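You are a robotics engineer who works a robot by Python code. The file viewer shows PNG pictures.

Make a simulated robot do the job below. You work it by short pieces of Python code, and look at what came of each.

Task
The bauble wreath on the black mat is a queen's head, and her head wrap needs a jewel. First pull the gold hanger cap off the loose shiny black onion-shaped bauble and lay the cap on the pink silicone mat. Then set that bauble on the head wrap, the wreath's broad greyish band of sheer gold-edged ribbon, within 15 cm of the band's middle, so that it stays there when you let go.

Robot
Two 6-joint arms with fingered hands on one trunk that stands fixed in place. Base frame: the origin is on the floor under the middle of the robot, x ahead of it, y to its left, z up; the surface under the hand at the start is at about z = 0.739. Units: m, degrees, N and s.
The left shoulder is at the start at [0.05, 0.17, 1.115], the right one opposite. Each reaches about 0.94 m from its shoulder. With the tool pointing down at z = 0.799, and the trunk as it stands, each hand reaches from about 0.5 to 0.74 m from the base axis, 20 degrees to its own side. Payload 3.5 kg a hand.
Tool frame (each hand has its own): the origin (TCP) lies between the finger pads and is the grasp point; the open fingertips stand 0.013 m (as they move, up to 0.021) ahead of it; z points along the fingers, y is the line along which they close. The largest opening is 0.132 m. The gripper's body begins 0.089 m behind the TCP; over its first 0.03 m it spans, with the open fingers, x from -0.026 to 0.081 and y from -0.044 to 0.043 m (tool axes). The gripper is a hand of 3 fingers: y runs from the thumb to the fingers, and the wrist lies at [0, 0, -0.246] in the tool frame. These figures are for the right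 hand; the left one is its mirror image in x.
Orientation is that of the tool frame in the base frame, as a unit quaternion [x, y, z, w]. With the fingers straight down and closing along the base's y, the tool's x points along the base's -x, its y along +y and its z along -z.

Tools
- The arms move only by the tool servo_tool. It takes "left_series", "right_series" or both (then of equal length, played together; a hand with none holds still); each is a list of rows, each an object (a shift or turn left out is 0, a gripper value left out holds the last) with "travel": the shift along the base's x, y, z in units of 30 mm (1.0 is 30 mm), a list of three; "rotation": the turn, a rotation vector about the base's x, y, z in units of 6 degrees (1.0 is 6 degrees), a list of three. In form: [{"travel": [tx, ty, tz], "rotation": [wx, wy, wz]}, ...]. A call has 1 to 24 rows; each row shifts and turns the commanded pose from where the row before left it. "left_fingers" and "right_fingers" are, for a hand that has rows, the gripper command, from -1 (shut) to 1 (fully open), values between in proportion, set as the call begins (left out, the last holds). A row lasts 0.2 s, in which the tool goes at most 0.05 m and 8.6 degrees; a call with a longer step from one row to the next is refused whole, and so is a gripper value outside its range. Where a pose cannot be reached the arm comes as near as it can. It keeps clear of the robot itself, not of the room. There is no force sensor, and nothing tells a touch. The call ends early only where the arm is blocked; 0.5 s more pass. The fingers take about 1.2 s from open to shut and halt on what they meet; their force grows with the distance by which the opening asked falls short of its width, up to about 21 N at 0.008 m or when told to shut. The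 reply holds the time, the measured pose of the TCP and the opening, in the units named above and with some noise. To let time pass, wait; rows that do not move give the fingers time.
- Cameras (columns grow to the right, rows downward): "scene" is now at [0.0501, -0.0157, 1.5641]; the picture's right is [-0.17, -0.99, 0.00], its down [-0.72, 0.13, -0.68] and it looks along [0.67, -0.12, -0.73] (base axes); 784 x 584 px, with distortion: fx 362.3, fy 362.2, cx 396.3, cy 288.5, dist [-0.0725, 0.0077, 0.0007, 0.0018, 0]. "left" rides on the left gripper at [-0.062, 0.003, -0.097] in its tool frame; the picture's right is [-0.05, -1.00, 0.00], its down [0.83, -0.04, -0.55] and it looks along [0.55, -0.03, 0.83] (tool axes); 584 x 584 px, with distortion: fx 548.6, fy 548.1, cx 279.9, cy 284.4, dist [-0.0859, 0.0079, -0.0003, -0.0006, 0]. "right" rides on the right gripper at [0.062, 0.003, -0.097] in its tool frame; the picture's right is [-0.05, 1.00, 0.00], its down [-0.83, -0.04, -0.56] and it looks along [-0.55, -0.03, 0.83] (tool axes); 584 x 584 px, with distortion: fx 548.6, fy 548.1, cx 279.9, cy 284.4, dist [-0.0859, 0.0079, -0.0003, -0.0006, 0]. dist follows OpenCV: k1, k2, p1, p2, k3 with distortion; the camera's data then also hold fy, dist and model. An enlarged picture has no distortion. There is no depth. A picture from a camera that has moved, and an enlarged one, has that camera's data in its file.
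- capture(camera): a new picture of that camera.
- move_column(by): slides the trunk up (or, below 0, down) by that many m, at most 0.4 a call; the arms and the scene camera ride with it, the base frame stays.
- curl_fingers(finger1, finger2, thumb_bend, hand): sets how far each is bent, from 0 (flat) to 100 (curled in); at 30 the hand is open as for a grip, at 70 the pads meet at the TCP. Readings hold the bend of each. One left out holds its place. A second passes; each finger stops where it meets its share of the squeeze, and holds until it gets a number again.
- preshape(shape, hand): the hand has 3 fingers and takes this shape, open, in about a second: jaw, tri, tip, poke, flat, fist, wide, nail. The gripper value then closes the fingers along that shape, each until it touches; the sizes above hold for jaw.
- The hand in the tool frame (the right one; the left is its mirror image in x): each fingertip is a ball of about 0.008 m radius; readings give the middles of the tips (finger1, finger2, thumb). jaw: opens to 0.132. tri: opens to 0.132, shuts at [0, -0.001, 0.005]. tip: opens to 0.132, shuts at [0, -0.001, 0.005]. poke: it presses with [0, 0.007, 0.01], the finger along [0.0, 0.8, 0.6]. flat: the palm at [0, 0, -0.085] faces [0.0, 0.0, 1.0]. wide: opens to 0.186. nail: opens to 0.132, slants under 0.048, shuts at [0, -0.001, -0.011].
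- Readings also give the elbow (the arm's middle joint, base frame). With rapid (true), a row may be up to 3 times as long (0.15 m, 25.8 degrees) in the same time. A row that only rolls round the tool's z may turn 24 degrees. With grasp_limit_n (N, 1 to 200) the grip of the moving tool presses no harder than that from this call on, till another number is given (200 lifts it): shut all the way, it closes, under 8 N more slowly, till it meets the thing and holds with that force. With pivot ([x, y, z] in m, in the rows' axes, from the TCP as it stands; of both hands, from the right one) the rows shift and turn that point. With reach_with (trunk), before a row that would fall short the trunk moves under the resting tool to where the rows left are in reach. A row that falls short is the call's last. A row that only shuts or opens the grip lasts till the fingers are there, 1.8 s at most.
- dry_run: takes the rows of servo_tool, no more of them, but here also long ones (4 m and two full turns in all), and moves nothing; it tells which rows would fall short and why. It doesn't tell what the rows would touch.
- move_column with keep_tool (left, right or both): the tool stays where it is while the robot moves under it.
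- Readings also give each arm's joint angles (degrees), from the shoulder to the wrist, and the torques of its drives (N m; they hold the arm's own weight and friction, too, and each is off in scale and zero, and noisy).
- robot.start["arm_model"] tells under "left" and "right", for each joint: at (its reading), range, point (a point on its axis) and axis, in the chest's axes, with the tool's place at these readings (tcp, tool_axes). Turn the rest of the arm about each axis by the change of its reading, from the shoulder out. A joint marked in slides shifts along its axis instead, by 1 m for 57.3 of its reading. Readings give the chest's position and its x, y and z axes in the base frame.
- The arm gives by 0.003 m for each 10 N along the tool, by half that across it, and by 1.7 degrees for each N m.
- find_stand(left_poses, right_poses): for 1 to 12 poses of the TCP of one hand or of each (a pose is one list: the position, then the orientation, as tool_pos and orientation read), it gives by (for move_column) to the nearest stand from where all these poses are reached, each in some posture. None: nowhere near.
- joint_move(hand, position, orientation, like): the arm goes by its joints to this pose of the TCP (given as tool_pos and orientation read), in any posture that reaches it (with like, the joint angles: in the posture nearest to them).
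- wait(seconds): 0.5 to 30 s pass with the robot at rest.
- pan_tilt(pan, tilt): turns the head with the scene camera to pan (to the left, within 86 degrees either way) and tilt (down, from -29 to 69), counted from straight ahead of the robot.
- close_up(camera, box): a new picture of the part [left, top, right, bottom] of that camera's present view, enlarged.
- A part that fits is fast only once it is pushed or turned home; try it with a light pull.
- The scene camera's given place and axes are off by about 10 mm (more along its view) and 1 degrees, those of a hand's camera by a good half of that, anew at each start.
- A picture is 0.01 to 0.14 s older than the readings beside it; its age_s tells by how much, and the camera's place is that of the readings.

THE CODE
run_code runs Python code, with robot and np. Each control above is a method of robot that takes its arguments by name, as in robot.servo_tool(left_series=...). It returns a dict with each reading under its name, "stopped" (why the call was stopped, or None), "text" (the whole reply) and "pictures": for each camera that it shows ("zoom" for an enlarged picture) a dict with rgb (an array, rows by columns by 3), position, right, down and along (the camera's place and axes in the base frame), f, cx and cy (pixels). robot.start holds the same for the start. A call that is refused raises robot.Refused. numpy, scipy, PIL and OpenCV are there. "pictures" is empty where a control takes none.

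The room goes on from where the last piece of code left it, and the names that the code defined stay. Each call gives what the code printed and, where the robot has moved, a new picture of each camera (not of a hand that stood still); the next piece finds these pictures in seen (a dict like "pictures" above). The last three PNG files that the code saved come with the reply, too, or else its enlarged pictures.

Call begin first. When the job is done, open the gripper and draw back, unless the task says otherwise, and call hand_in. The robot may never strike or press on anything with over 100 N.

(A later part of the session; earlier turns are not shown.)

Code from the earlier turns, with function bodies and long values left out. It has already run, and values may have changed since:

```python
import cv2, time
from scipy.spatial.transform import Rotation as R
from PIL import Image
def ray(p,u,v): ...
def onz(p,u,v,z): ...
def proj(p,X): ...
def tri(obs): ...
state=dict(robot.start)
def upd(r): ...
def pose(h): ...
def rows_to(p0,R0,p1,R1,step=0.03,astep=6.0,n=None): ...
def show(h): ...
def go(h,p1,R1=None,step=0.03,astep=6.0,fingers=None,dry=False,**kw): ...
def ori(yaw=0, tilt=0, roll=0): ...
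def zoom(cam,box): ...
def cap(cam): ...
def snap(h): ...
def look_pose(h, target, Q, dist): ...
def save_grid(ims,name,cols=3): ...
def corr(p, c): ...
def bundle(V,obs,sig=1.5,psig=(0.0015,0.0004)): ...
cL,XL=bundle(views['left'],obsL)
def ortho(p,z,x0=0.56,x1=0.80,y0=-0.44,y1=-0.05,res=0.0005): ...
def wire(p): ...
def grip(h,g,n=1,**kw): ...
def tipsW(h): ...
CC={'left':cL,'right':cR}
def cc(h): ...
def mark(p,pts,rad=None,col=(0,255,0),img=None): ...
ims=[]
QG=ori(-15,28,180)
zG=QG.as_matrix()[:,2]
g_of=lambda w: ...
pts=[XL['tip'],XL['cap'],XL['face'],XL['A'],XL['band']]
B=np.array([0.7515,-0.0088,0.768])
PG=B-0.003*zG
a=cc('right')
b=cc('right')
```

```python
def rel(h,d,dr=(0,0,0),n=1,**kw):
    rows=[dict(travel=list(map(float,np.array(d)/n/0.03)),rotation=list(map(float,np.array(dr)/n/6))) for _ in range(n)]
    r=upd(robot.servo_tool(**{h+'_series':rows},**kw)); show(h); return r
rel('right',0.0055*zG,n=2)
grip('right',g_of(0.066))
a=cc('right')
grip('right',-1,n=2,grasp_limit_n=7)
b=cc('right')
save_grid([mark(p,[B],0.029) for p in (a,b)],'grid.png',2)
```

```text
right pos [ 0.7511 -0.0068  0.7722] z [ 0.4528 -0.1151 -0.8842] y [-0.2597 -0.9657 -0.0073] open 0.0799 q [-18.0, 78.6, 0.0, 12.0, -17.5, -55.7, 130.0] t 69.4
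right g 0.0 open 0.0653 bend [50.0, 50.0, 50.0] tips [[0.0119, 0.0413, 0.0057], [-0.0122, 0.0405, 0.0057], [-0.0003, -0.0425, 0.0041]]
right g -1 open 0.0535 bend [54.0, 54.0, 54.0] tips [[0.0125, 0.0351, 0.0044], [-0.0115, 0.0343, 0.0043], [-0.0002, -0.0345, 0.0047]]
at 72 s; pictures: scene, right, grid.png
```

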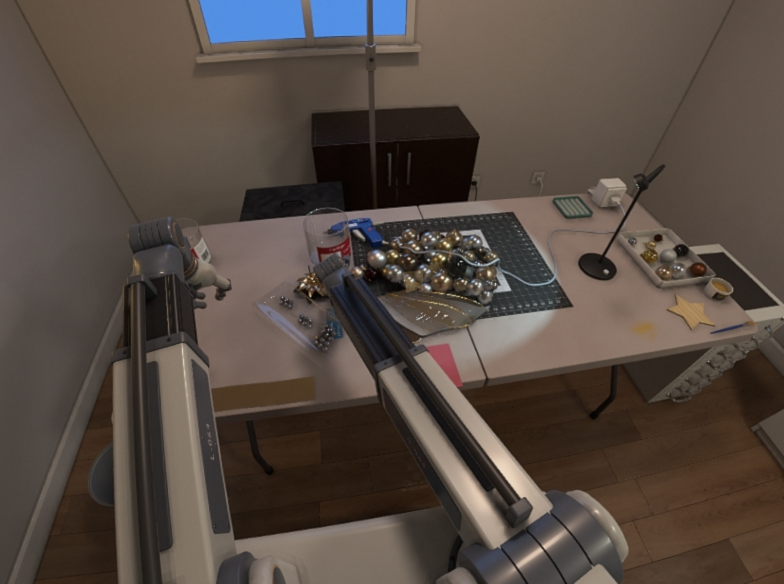

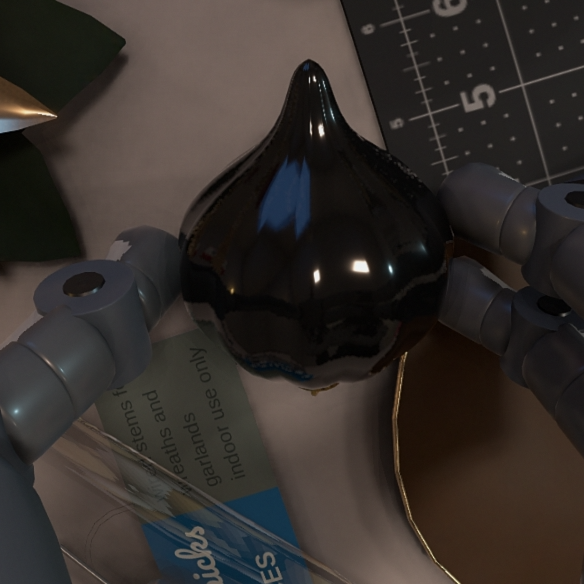

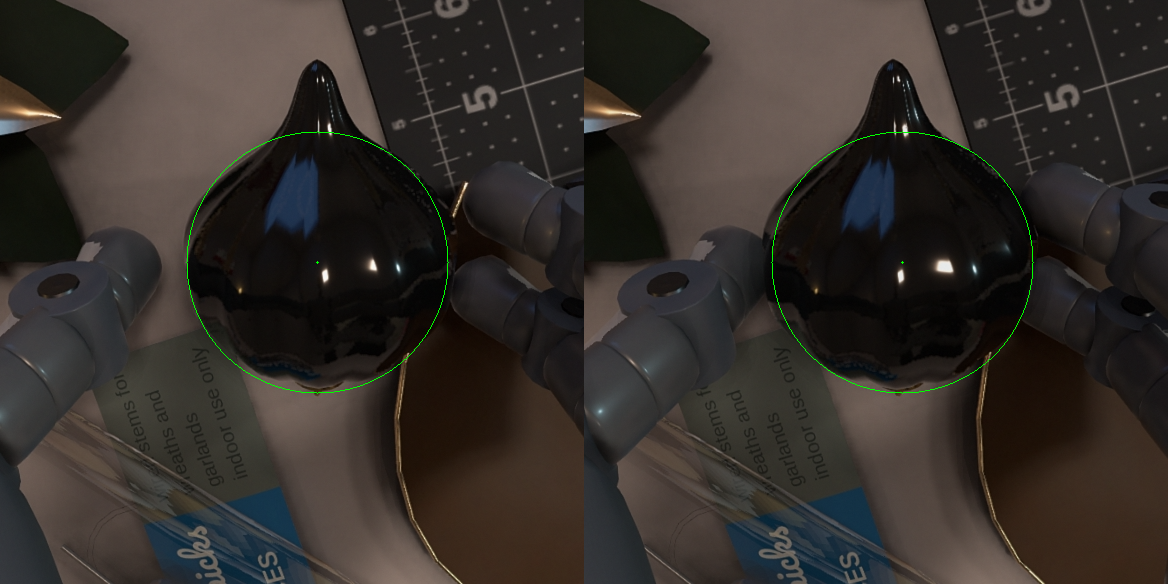

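```python
grip('right',-1,n=3,grasp_limit_n=15)
a=cc('right')
rel('right',[0,0,0.02],n=4)
b=cc('right'); print(state['right_fingertips'])
save_grid([a['rgb'],b['rgb']],'grid.png',2)
```

```text
right g -1 open 0.0517 bend [54.0, 55.0, 54.0] tips [[0.0119, 0.0342, 0.0051], [-0.0121, 0.033, 0.0055], [-0.0002, -0.0345, 0.0047]]
right pos [ 0.7494 -0.0063  0.7901] z [ 0.4528 -0.1151 -0.8842] y [-0.2597 -0.9657 -0.0073] open 0.0517 q [-18.0, 80.3, 0.0, 11.8, -17.2, -57.3, 129.4] t 73.8
[[0.0119, 0.0342, 0.0051], [-0.0121, 0.033, 0.0055], [-0.0002, -0.0345, 0.0047]]
at 74 s; pictures: scene, right, grid.png
```

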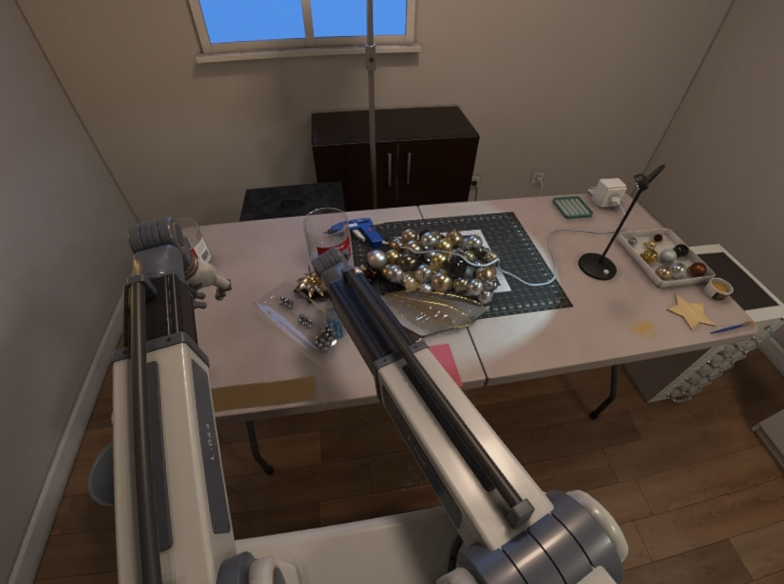

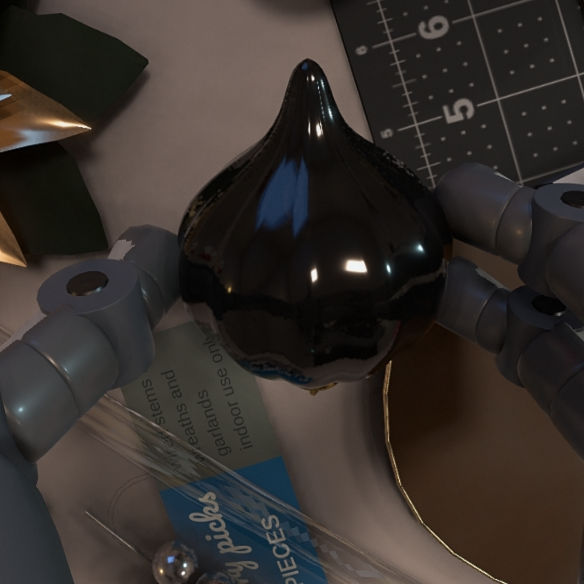

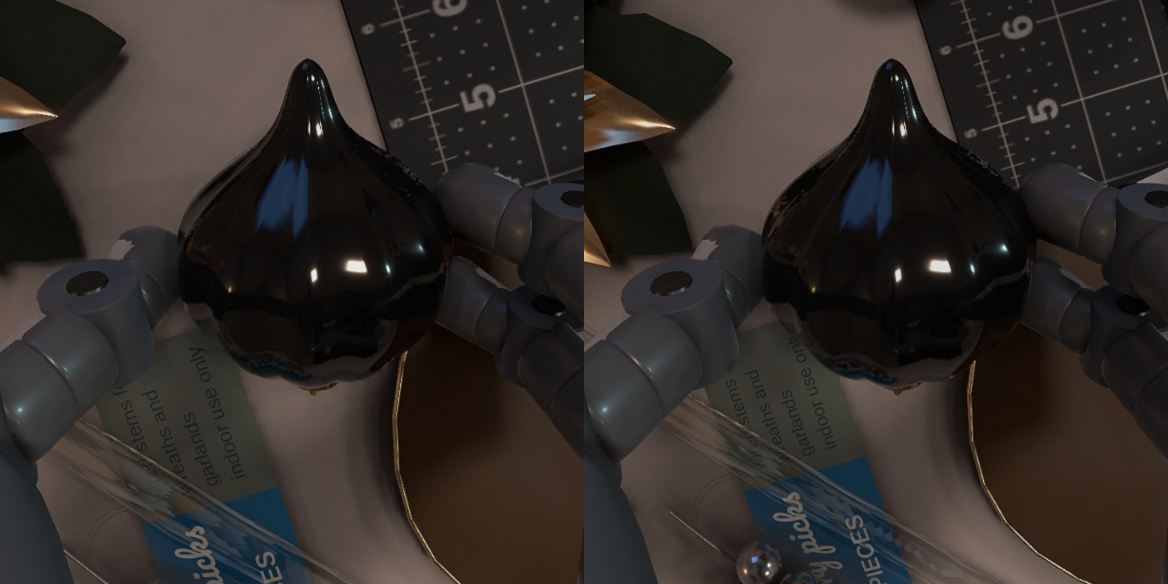

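```python
rel('right',[-0.02,0,0.08],n=5)
s2=np.sqrt(0.5)
zR=np.array([0.5,s2,-0.5]); xR=np.array([0.5,-s2,-0.5]); yR=np.cross(zR,xR)
QR=R.from_matrix(np.array([xR,yR,zR]).T)
QL=R.from_matrix(np.array([-zR,yR,xR]).T)
M=np.array([0.69,-0.07,0.875])
go('right',M,QR,dry=True)
go('left',M-xR*0.13,QL,dry=True)
```

```text
right pos [ 0.7308 -0.0074  0.8708] z [ 0.4528 -0.1151 -0.8842] y [-0.2597 -0.9657 -0.0073] open 0.0513 q [-18.6, 87.6, 0.0, 10.3, -16.3, -64.5, 127.7] t 75.4
every row is in reach
right fingertips at the last pose, as now bent (base frame): [[0.674, -0.075, 0.843], [0.663, -0.058, 0.855], [0.716, -0.067, 0.898]]
every row is in reach
left fingertips at the last pose, as now bent (base frame): [[0.622, 0.028, 0.919], [0.61, 0.011, 0.931], [0.642, 0.02, 0.952]]
at 75 s; pictures: scene, right
```

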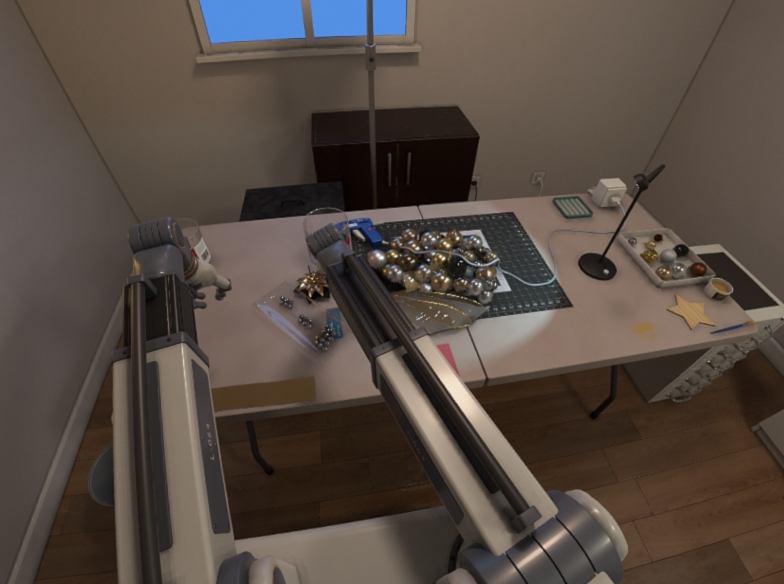

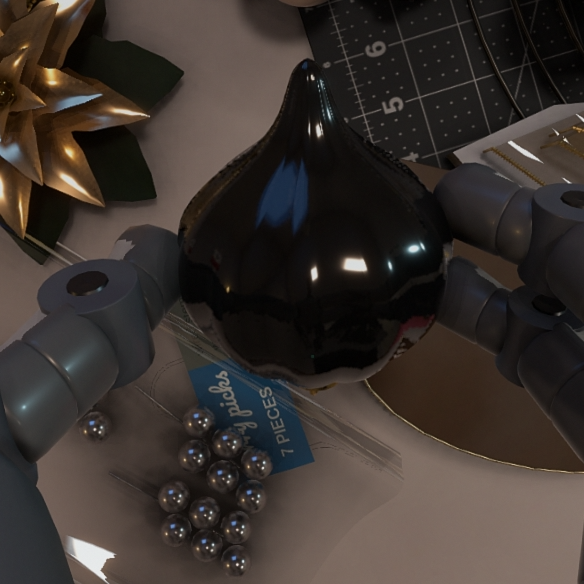

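```python
go('right',M,QR,step=0.02,astep=5)
go('left',M-xR*0.135,QL,fingers=g_of(0.045))
a=cc('left'); La=a
zz=zoom('left',[150,0,450,300])
sc_=cap('scene'); u,v=proj(sc_,M+[0.015,0.012,0]); zs_=zoom('scene',[int(u-60),int(v-45),int(u+60),int(v+45)])
```

```text
right pos [ 0.6883 -0.0693  0.8756] z [ 0.5031  0.7048 -0.5001] y [-0.7034 -0.0023 -0.7108] open 0.0511 q [8.2, 77.5, 0.0, 6.4, 62.5, -60.3, 127.3] t 79.8
left pos [0.6235 0.0264 0.944 ] z [ 0.4957 -0.706  -0.5058] y [-0.7102  0.0057 -0.704 ] open 0.0444 q [3.9, 84.3, 0.0, 1.9, 58.2, -60.3, 136.8] t 83.2
at 83 s; pictures: scene, right, left, 116_zoom.png, 118_zoom.png
```

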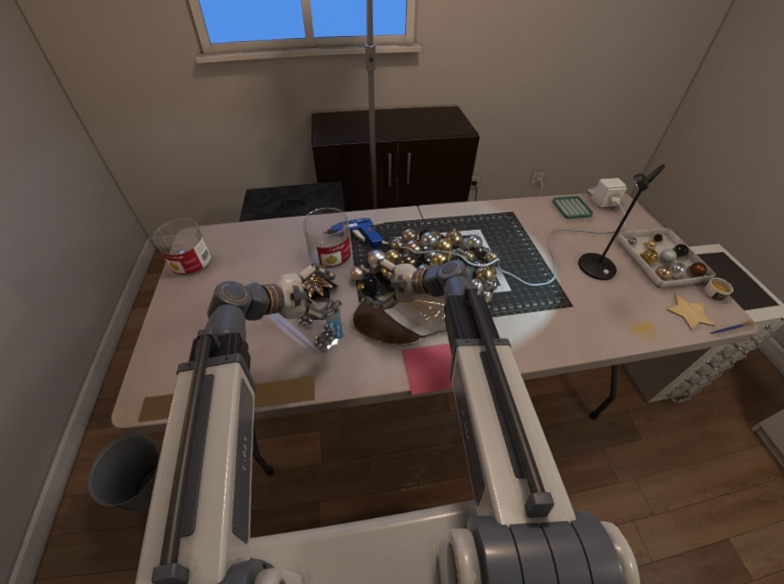

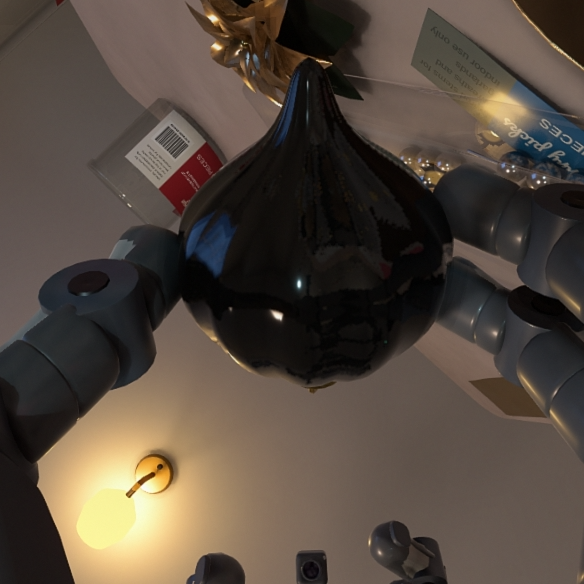

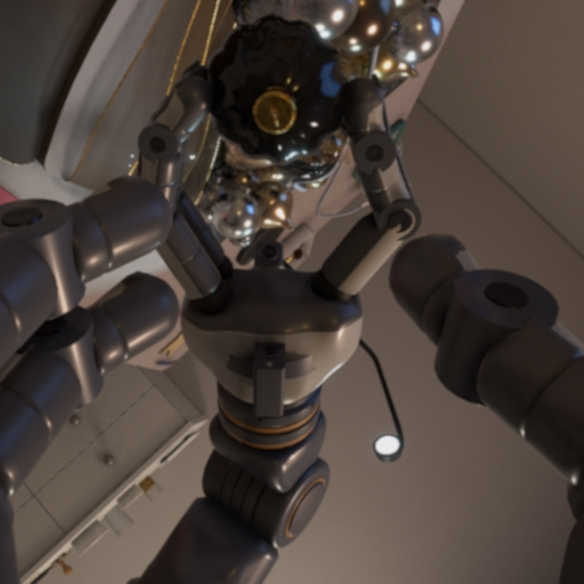

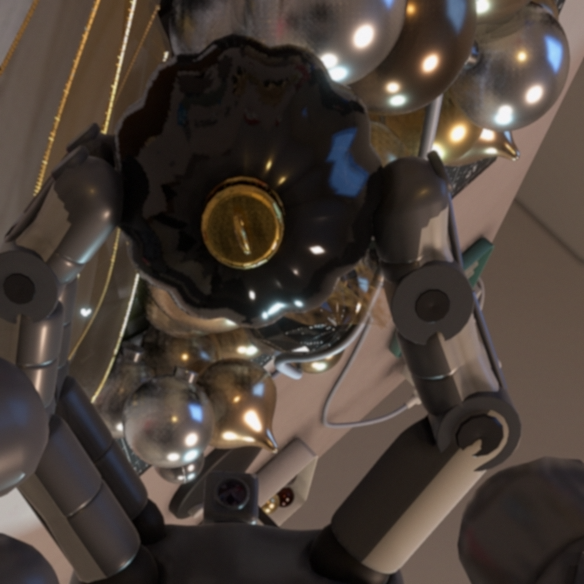

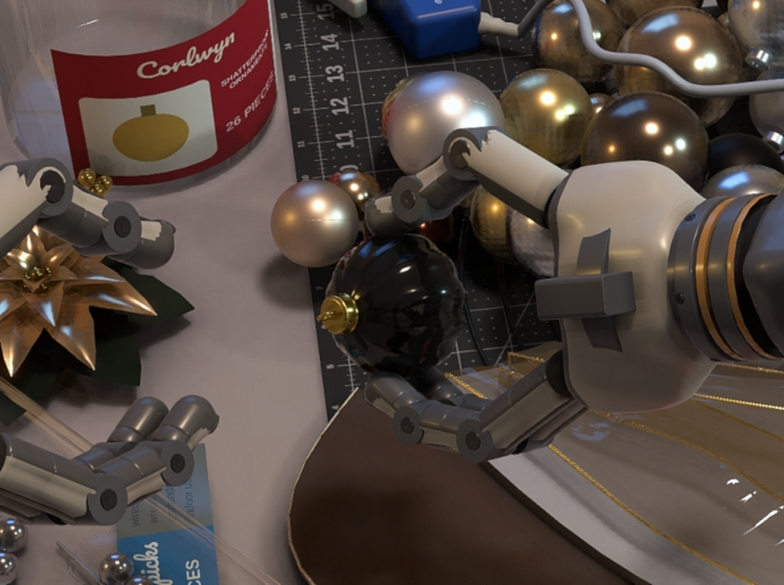

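```python
def zat(h,X,half=50):
    p=cc(h); u,v=proj(p,X); u=int(np.clip(u,half,584-half)); v=int(np.clip(v,half,584-half))
    z=zoom(h,[u-half,v-half,u+half,v+half]); return corr(z,CC[h])
Cest=M+0.003*zR-0.036*xR
ZV=[zat('left',Cest)]
# side view: swing the left hand about the cap, camera side outward
Qs=R.from_rotvec(np.radians(35)*yR)*QL
print('cam dir',Qs.apply([0.55,-0.03,0.83])@xR, (R.from_rotvec(np.radians(-35)*yR)*QL).apply([0.55,-0.03,0.83])@xR)
for s in (35,-35):
    Qs=R.from_rotvec(np.radians(s)*yR)*QL
    go('left',Cest-Qs.apply([0,0,0.07]),Qs,dry=True)
```

```text
cam dir 0.3644291567667879 0.995363236752939
every row is in reach
left fingertips at the last pose, as now bent (base frame): [[0.652, 0.022, 0.869], [0.635, 0.018, 0.886], [0.688, 0.022, 0.922]]
left hand would fall short: row 4, 5, 6 (row 4: joint 3 at its end (1 is at the shoulder); short by 0.005 m and 3.0 degrees; another posture of the arm reaches the last pose; with reach_with the robot looks for a place from which the rows are in reach)
left fingertips at the last pose, as now bent (base frame): [[0.608, -0.02, 0.912], [0.605, -0.043, 0.915], [0.65, -0.031, 0.96]]
at 83 s; pictures: scene, 121_zoom.png
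```

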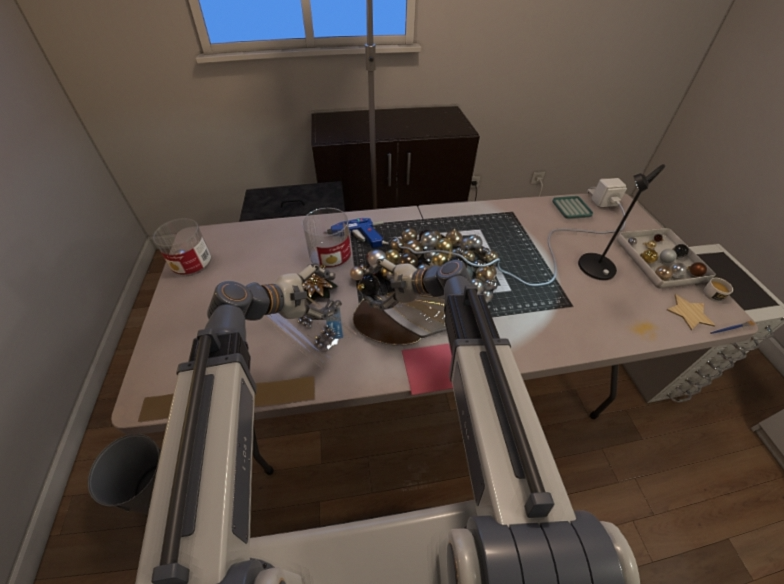

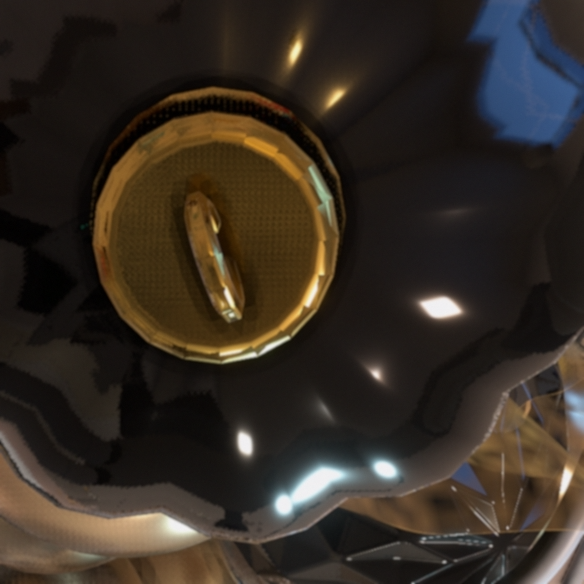

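```python
Qs=R.from_rotvec(np.radians(35)*yR)*QL
go('left',Cest-Qs.apply([0,0,0.06]),Qs,step=0.02,astep=5)
ZV.append(zat('left',Cest,80))
go('left',Cest-QL.apply([0,0,0.05]),QL,step=0.02,astep=5)
ZV.append(zat('left',Cest,70))
Pcap=pose('left')
```

```text
left pos [0.6656 0.0186 0.8994] z [ 0.1248 -0.9851 -0.1186] y [-0.7056 -0.004  -0.7086] open 0.0444 q [8.8, 72.5, 0.0, 11.4, 83.1, -89.4, 116.9] t 85.3
left pos [ 0.6485 -0.0085  0.9163] z [ 0.5041 -0.7086 -0.4937] y [-0.7015 -0.0026 -0.7126] open 0.0444 q [-0.5, 80.9, 0.0, 3.4, 60.0, -54.5, 135.4] t 87.2
at 87 s; pictures: scene, left, 127_zoom.png, 130_zoom.png
```

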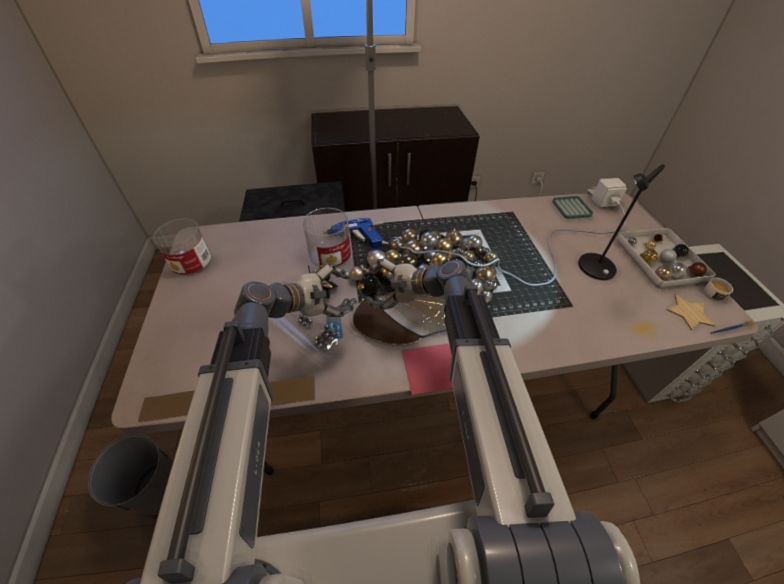

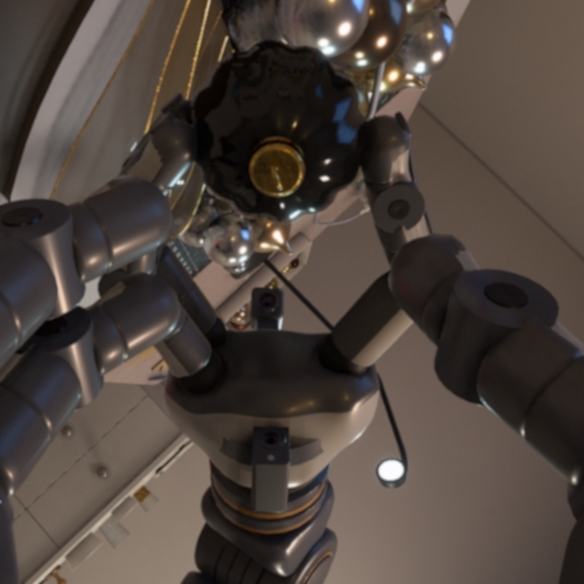

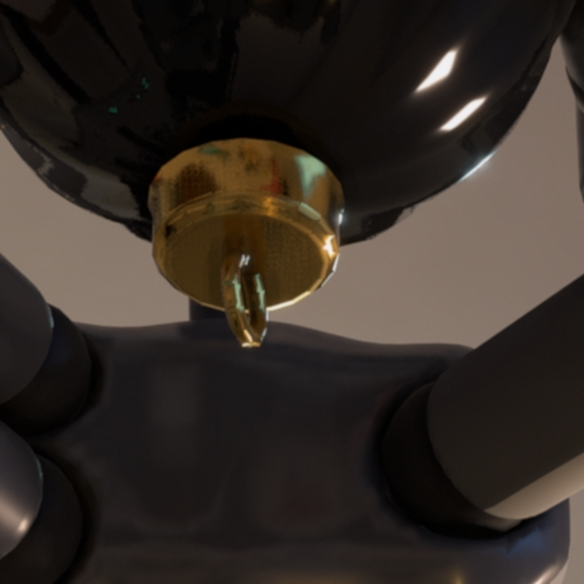

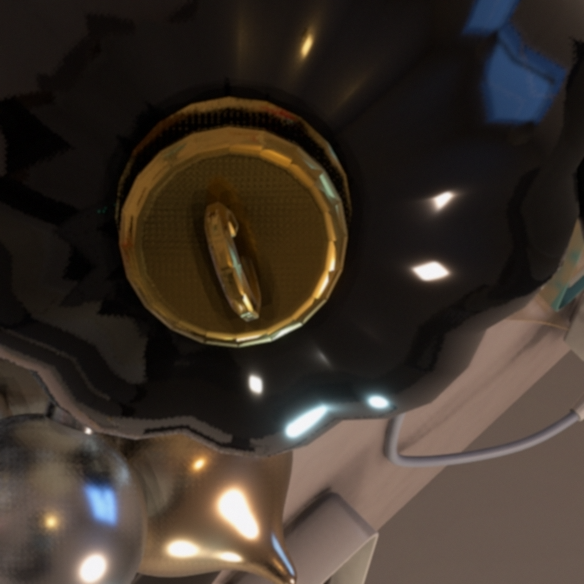

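```python
top,e=tri([(ZV[0],215,240),(ZV[1],245,254),(ZV[2],232,238)]); print('top',top,e)
loop,e=tri([(ZV[0],218,265),(ZV[1],249,332),(ZV[2],236,270)]); print('loop',loop,e)
for z,w in zip(ZV,(247,187,227)): print('dia',w/z['f']*((top-z['position'])@z['along']))
pr,Qr=pose('right'); pl,Ql=pose('left')
print('top in R',Qr.inv().apply(top-pr),' in L',Ql.inv().apply(top-pl))
def ring(p,c,ax,r,im,col=(0,255,0)):
    ax=ax/np.linalg.norm(ax); a=np.cross(ax,[0.3,0.2,1]); a/=np.linalg.norm(a); b=np.cross(ax,a)
    P=np.array([proj(p,c+r*(np.cos(t)*a+np.sin(t)*b)) for t in np.linspace(0,2*np.pi,60)])
    cv2.polylines(im,[np.round(P).astype(np.int32)],True,col,1); return im
ims=[]
for z in ZV:
    im=z['rgb'].copy(); ring(z,top,xR,0.008,im); ring(z,top+0.006*xR,xR,0.0083,im,(255,0,0)); ims.append(mark(z,[top,top-0.007*xR],img=im))
save_grid(ims,'grid.png')
```

```text
top [ 0.6728 -0.0417  0.8858] [0.0006403280724658086, 0.00039509578929107996, 0.0003290020545387441]
loop [ 0.6695 -0.0353  0.8895] [0.0007299917208548359, 0.0005501294207756132, 0.00039696399142046326]
dia 0.01562737282108764
dia 0.015506737896078555
dia 0.015446331622857152
top in R [-0.0329  0.0037  0.007 ]  in L [-0.004   0.0048  0.0508]
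at 87 s; pictures: grid.png
```

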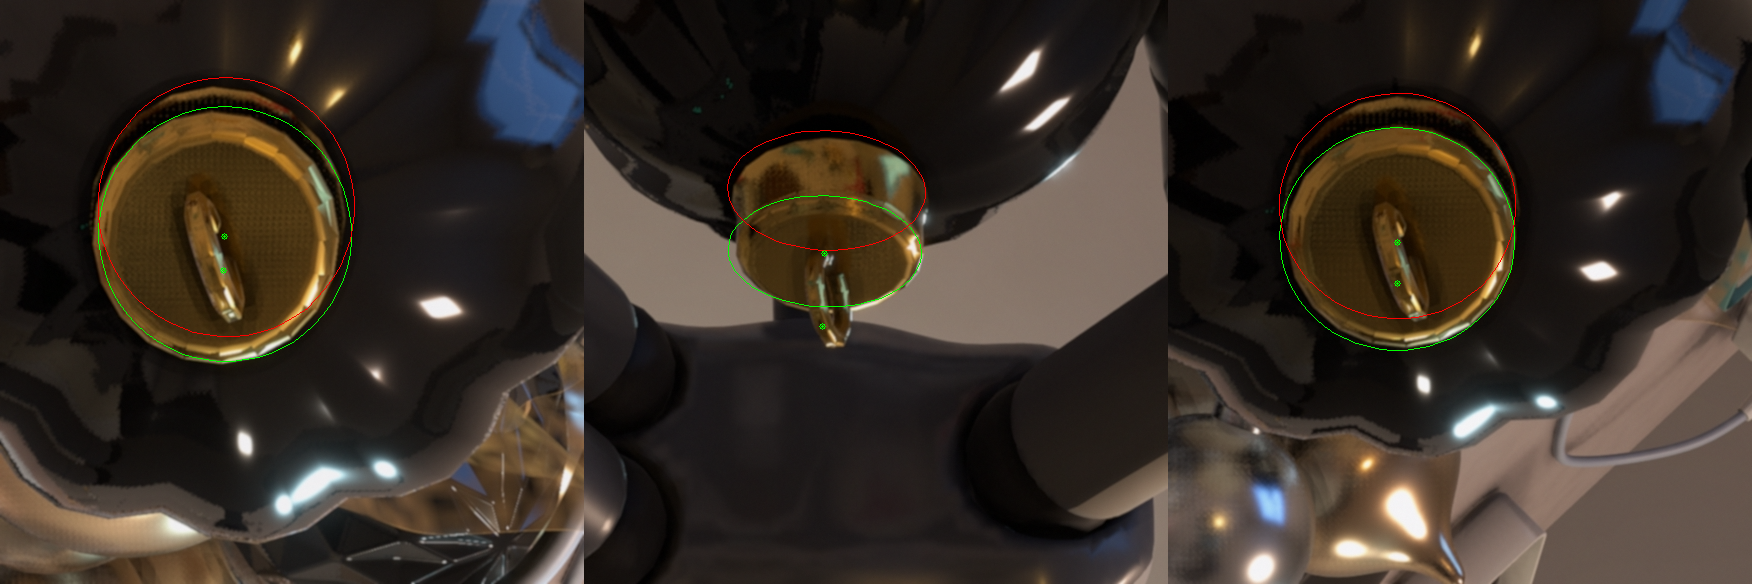

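```python
def relL(d,**kw): return rel('left',QL.apply(d),**kw)
relL([-0.004,0.0018,0.040],n=5,left_fingers=g_of(0.028))
print(state['left_fingertips'])
def both():
    zl=corr(zoom('left',[130,120,430,420]),cL)
    s=cap('scene'); u,v=proj(s,top+[0.012,0.010,0]); zs=zoom('scene',[int(u-30),int(v-22),int(u+30),int(v+23)])
    return zl,zs
zl,zs=both()
```

```text
left pos [ 0.6687 -0.0353  0.8913] z [ 0.4985 -0.7098 -0.4977] y [-0.7084 -0.0026 -0.7058] open 0.0291 q [-3.5, 78.7, 0.0, 4.9, 60.7, -51.0, 135.2] t 88.6
[[-0.0125, 0.0219, 0.0045], [0.0118, 0.0222, 0.0051], [0.0, -0.023, 0.0036]]
at 89 s; pictures: scene, left, 133_zoom.png, 135_zoom.png
```

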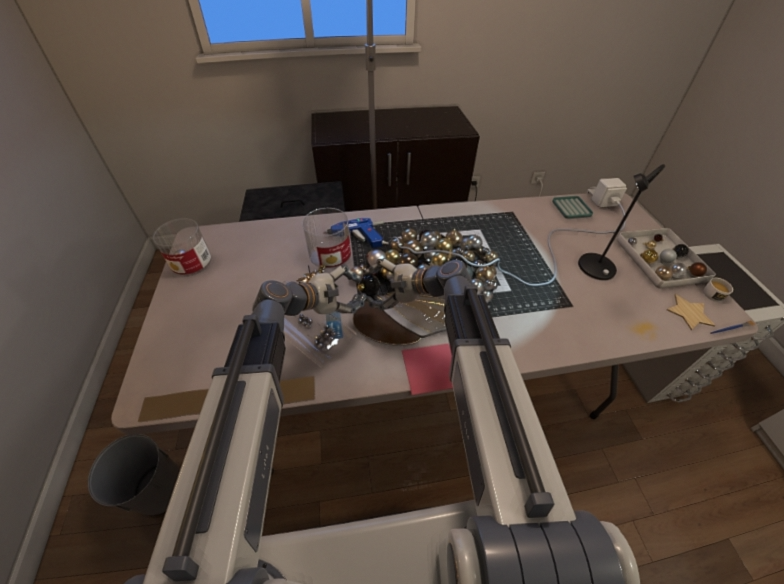

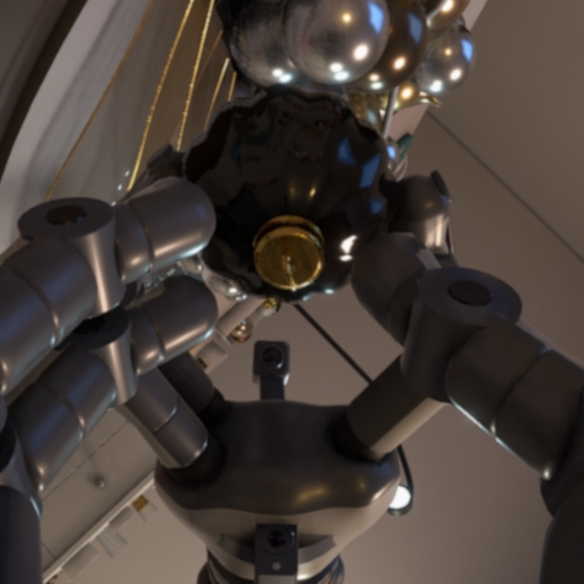

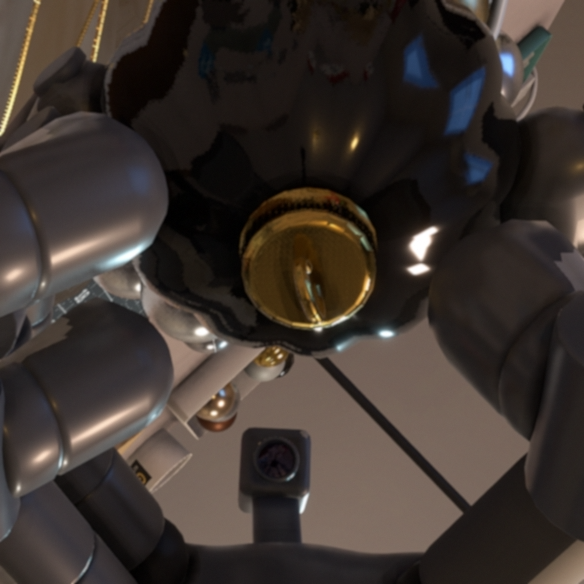

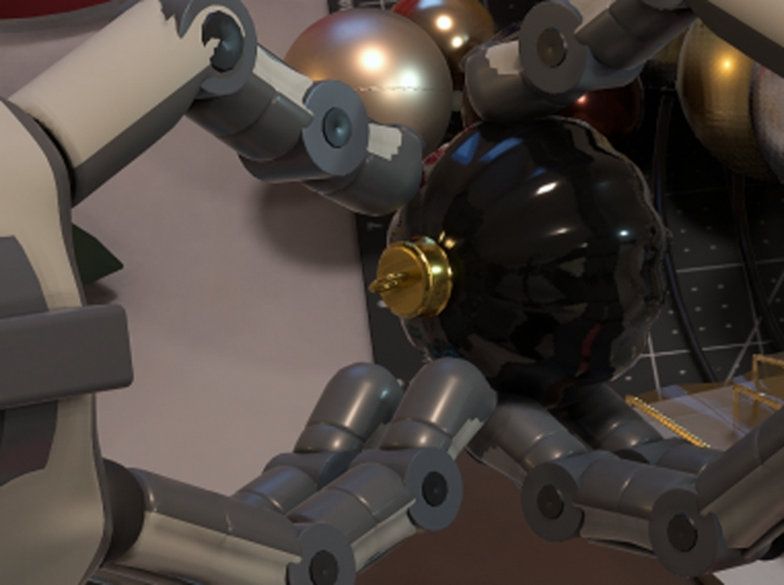

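```python
def shifted(p,P3,uv):
    d=np.mean([np.array(b)-proj(p,a) for a,b in zip(P3,uv)],0); print('resid',[np.round(np.array(b)-proj(p,a)-d,1) for a,b in zip(P3,uv)],d)
    q=dict(p); q['cx']=p['cx']+d[0]; q['cy']=p['cy']+d[1]; return q
tw=tipsW('left'); pl,Ql=pose('left')
print([proj(zs,t) for t in tw])
a=shifted(zl,tw,[(96,186),(107,364),(503,296)])
b=shifted(zs,tw,[(365,399),(456,397),(380,173)])
X,e=tri([(a,309,268),(b,406,279)]); print(Ql.inv().apply(X-pl),e,'old estimate',Ql.inv().apply(top-pl))
im1=mark(a,tw,0.008,img=mark(a,[X])); im2=mark(b,tw,0.008,img=mark(b,[X]))
G=np.zeros((585,584+784,3),np.uint8); G[:584,:584]=im1; G[:im2.shape[0],584:]=im2[:585]; Image.fromarray(G).save('grid.png')
```

```text
[array([413.8803, 439.4759]), array([506.432 , 434.3068]), array([427.2228, 208.1988])]
resid [array([-1.7,  5.3]), array([ 1.6, -0.2]), array([ 0.1, -5. ])] [-24.6052   6.7614]
resid [array([-0. , -2.8]), array([-1.6,  0.4]), array([1.6, 2.5])] [-48.845  -37.6605]
[-0.0007 -0.0013  0.0081] [1.984920345560112e-05, 1.984920345552143e-05] old estimate [-0.0003  0.0011  0.0093]
at 89 s; pictures: grid.png
```

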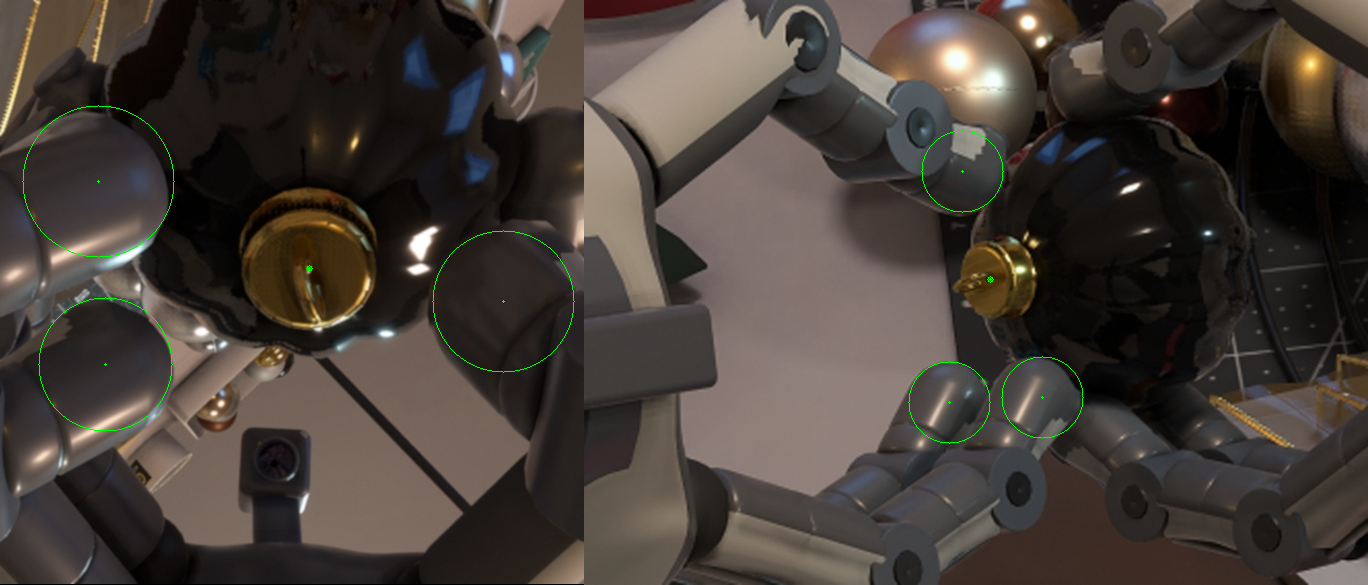

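```python
relL([-0.0007,-0.004,0.0072],n=3)
grip('left',g_of(0.021))
zl,zs=both()
```

```text
left pos [ 0.6757 -0.0395  0.8911] z [ 0.4985 -0.7098 -0.4977] y [-0.7084 -0.0026 -0.7058] open 0.0293 q [-4.0, 78.6, 0.0, 5.3, 60.6, -50.6, 135.5] t 89.5
left g -0.6818181818181819 open 0.0197 bend [64.0, 64.0, 64.0] tips [[-0.0122, 0.0184, 0.0058], [0.0114, 0.0181, 0.0049], [0.0001, -0.0186, 0.0041]]
at 91 s; pictures: scene, left, 139_zoom.png, 141_zoom.png
```

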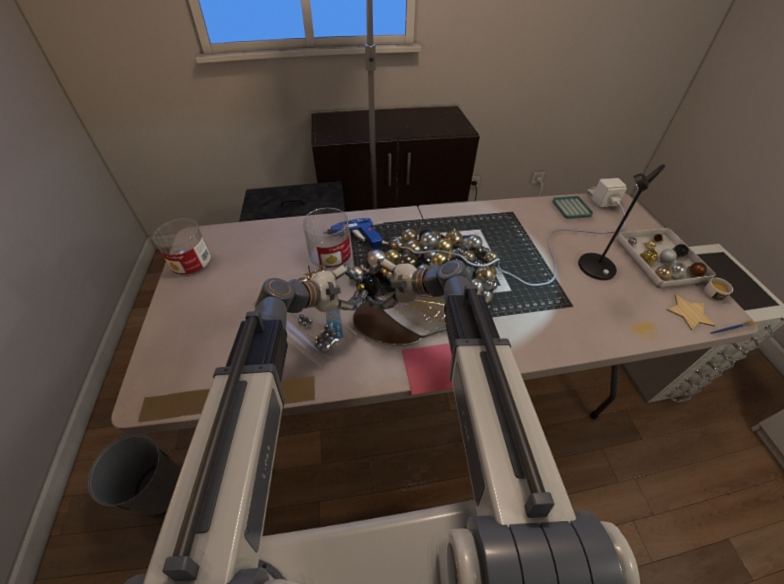

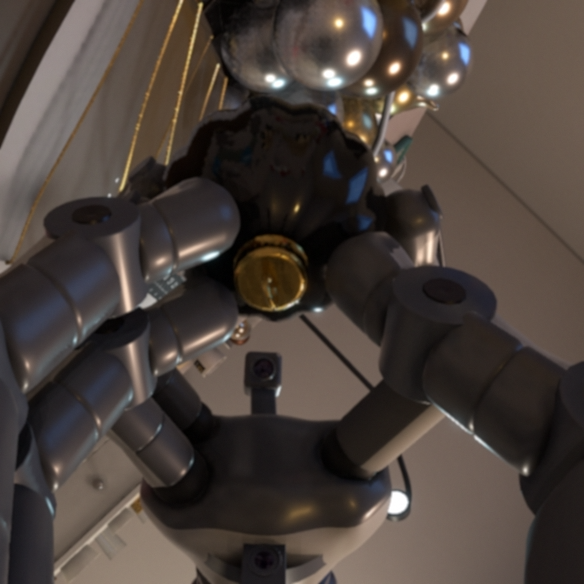

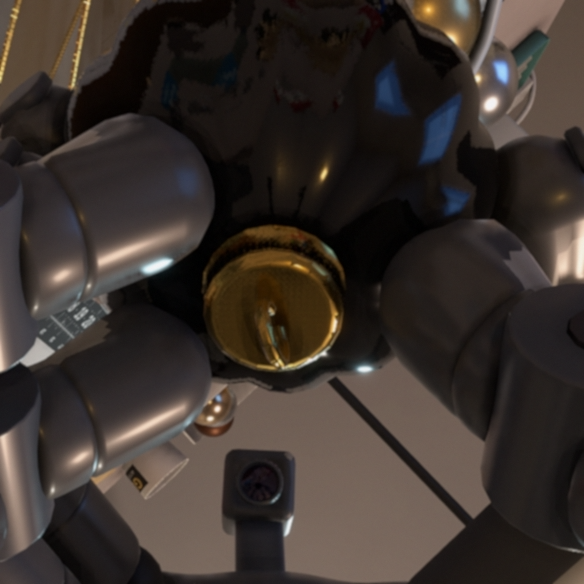

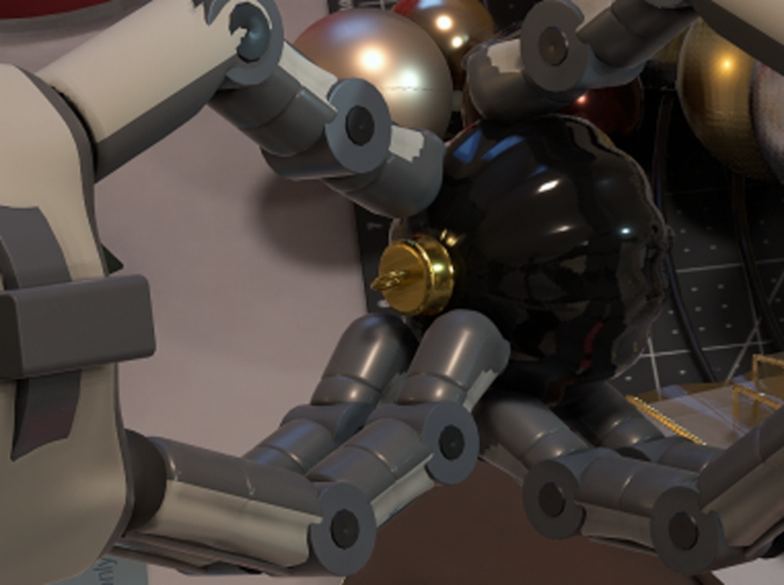

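```python
tw=tipsW('left'); pl,Ql=pose('left')
a=shifted(zl,tw,[(143,188),(146,367),(457,294)])
b=shifted(zs,tw,[(380,351),(470,349),(403,175)])
X,e=tri([(a,273,311),(b,409,278)]); print(Ql.inv().apply(X-pl),e)
R0img=cc('right')
relL([0,0,-0.0006])
grip('left',-1,n=2,grasp_limit_n=7)
zl,zs=both()
```

```text
resid [array([7.4, 4.8]), array([2.2, 1.5]), array([-9.6, -6.3])] [-14.65    -9.2516]
resid [array([-4.4, -6.4]), array([ 1.4, -0.8]), array([3.1, 7.2])] [-50.8668 -36.2916]
[0.0009 0.0031 0.0018] [0.0001348437792860079, 0.00013484377928605962]
left pos [ 0.6756 -0.0396  0.8909] z [ 0.4987 -0.7095 -0.4979] y [-0.7067 -0.0002 -0.7075] open 0.0205 q [-3.9, 78.7, 0.0, 5.3, 60.6, -50.7, 135.6] t 91.3
left g -1 open 0.0092 bend [67.0, 66.0, 69.0] tips [[-0.0125, 0.0133, 0.0057], [0.0125, 0.0159, 0.0053], [-0.0002, -0.0103, 0.0039]]
at 93 s; pictures: scene, left, 146_zoom.png, 148_zoom.png
```

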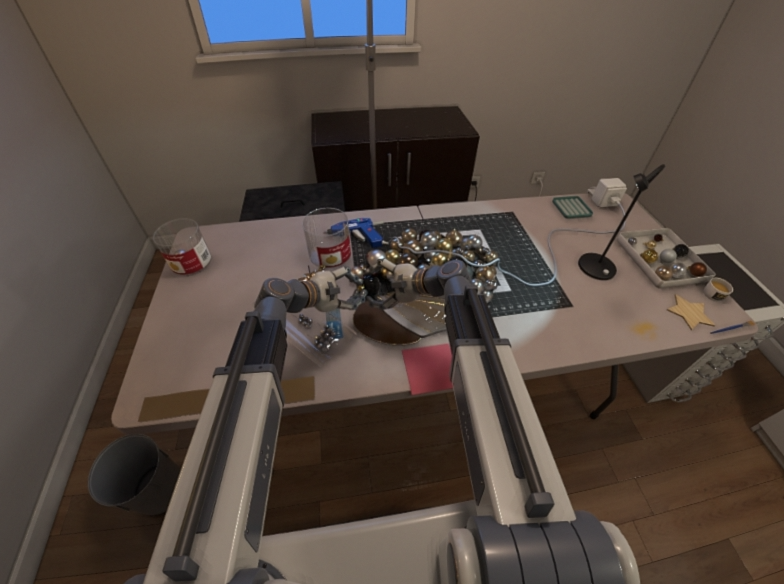

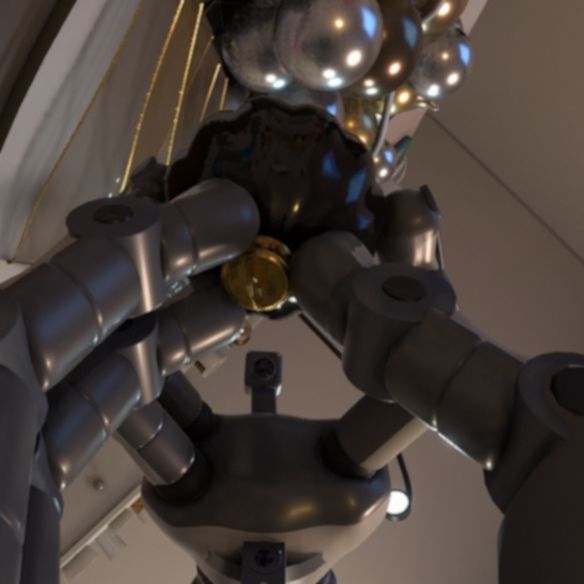

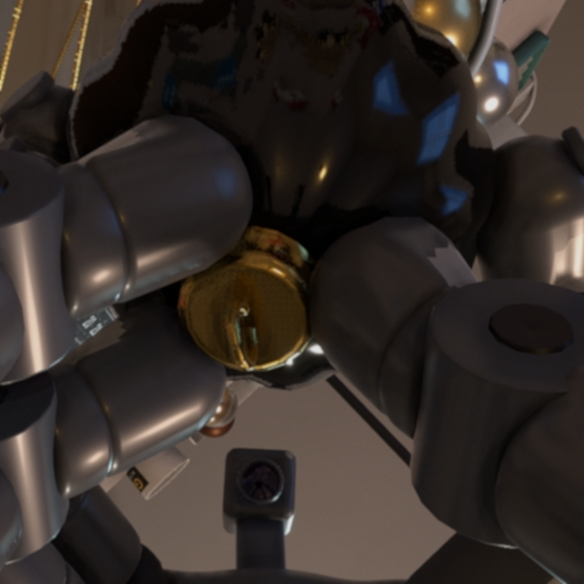

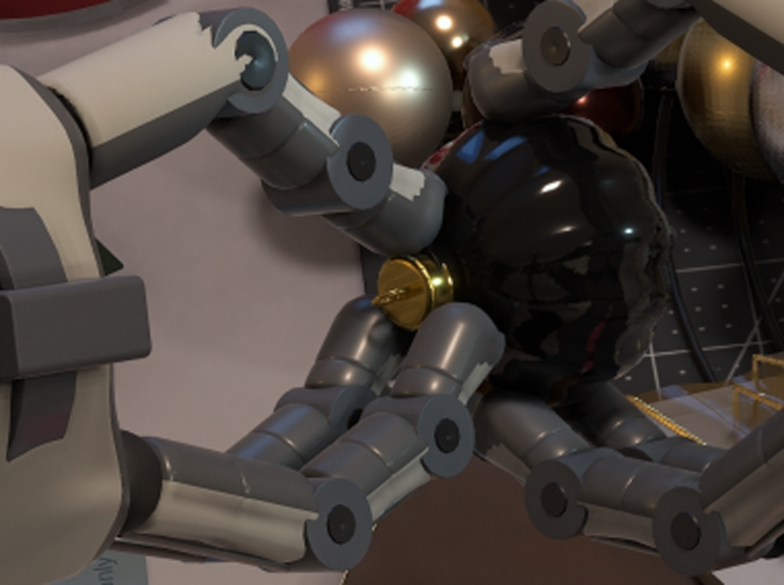

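```python
relL([0,0,-0.003],n=3)
print(state['left_fingertips'],state['right_fingertips'])
zl,zs=both(); R1img=cc('right'); 
```

```text
left pos [ 0.675  -0.0357  0.8933] z [ 0.4987 -0.7095 -0.4979] y [-0.7067 -0.0002 -0.7075] open 0.0058 q [-3.6, 78.8, 0.0, 5.2, 60.6, -51.0, 135.5] t 93.7
[[-0.012, 0.0086, 0.0044], [0.0116, 0.0135, 0.0049], [0.0001, -0.0073, 0.0033]] [[0.0119, 0.0342, 0.0051], [-0.0121, 0.033, 0.0055], [-0.0005, -0.034, 0.004]]
at 94 s; pictures: scene, left, 151_zoom.png, 153_zoom.png
```

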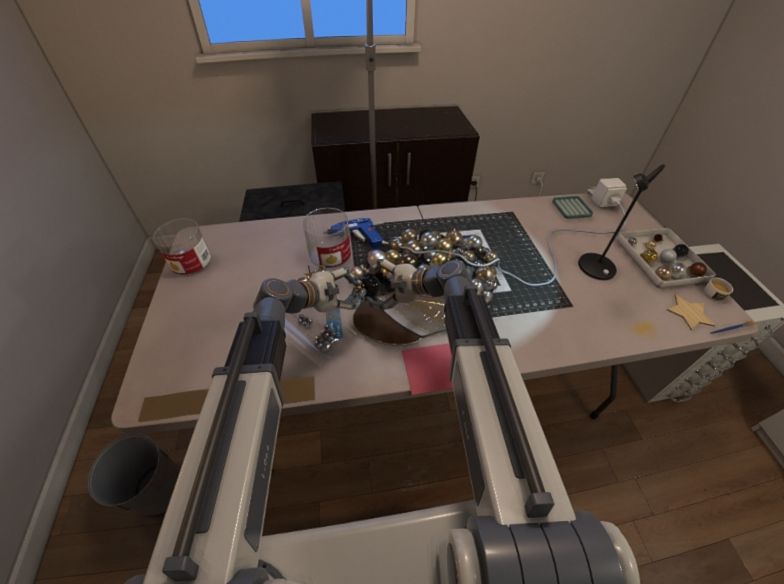

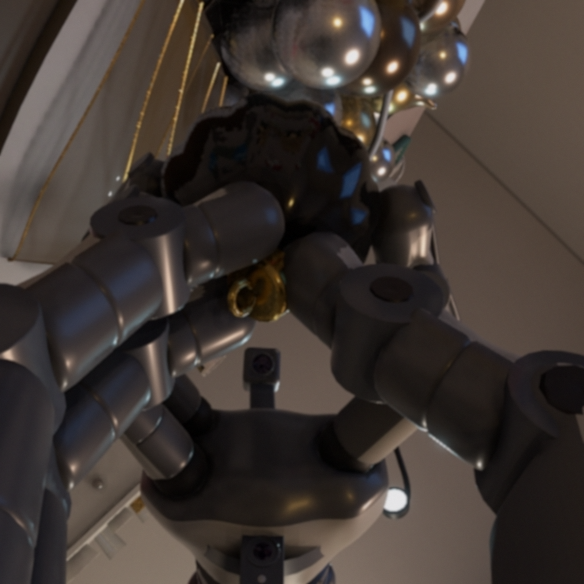

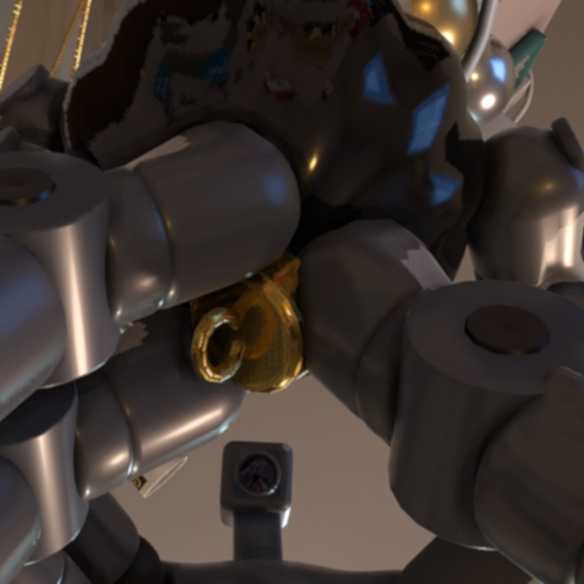

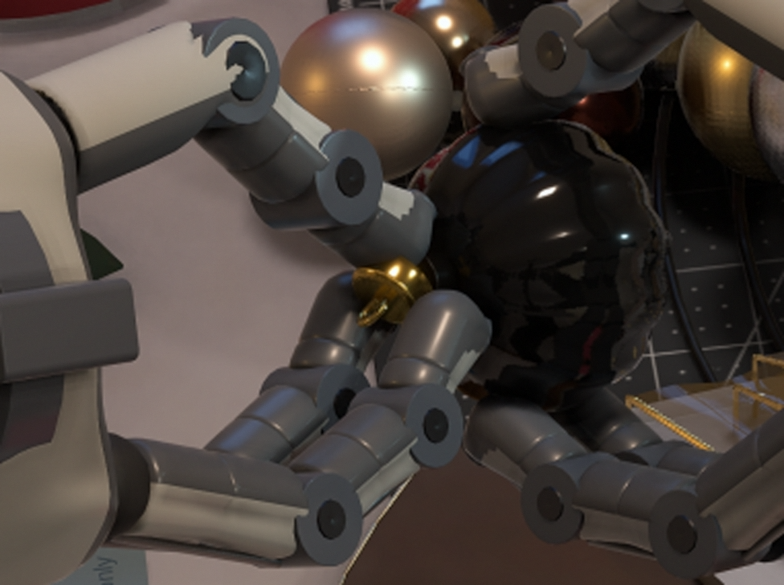

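```python
grip('left',-1,n=1,grasp_limit_n=3)
zl=corr(zoom('left',[180,190,360,370]),cL)
relL([0,0,-0.004],n=2)
print(state['left_fingertips'])
zl,zs=both()
```

```text
left g -1 open 0.0013 bend [70.0, 68.0, 71.0] tips [[-0.0118, 0.0068, 0.0036], [0.0119, 0.0126, 0.0052], [0.0001, -0.0053, 0.003]]
left pos [ 0.6722 -0.0343  0.8947] z [ 0.4987 -0.7095 -0.4979] y [-0.7067 -0.0002 -0.7075] open 0.0001 q [-3.4, 79.1, 0.0, 5.1, 60.4, -51.3, 135.6] t 95.1
[[-0.0117, 0.0072, 0.0045], [0.012, 0.0099, 0.0045], [0.0, -0.0042, 0.0025]]
at 95 s; pictures: scene, left, 157_zoom.png, 159_zoom.png, 161_zoom.png
```

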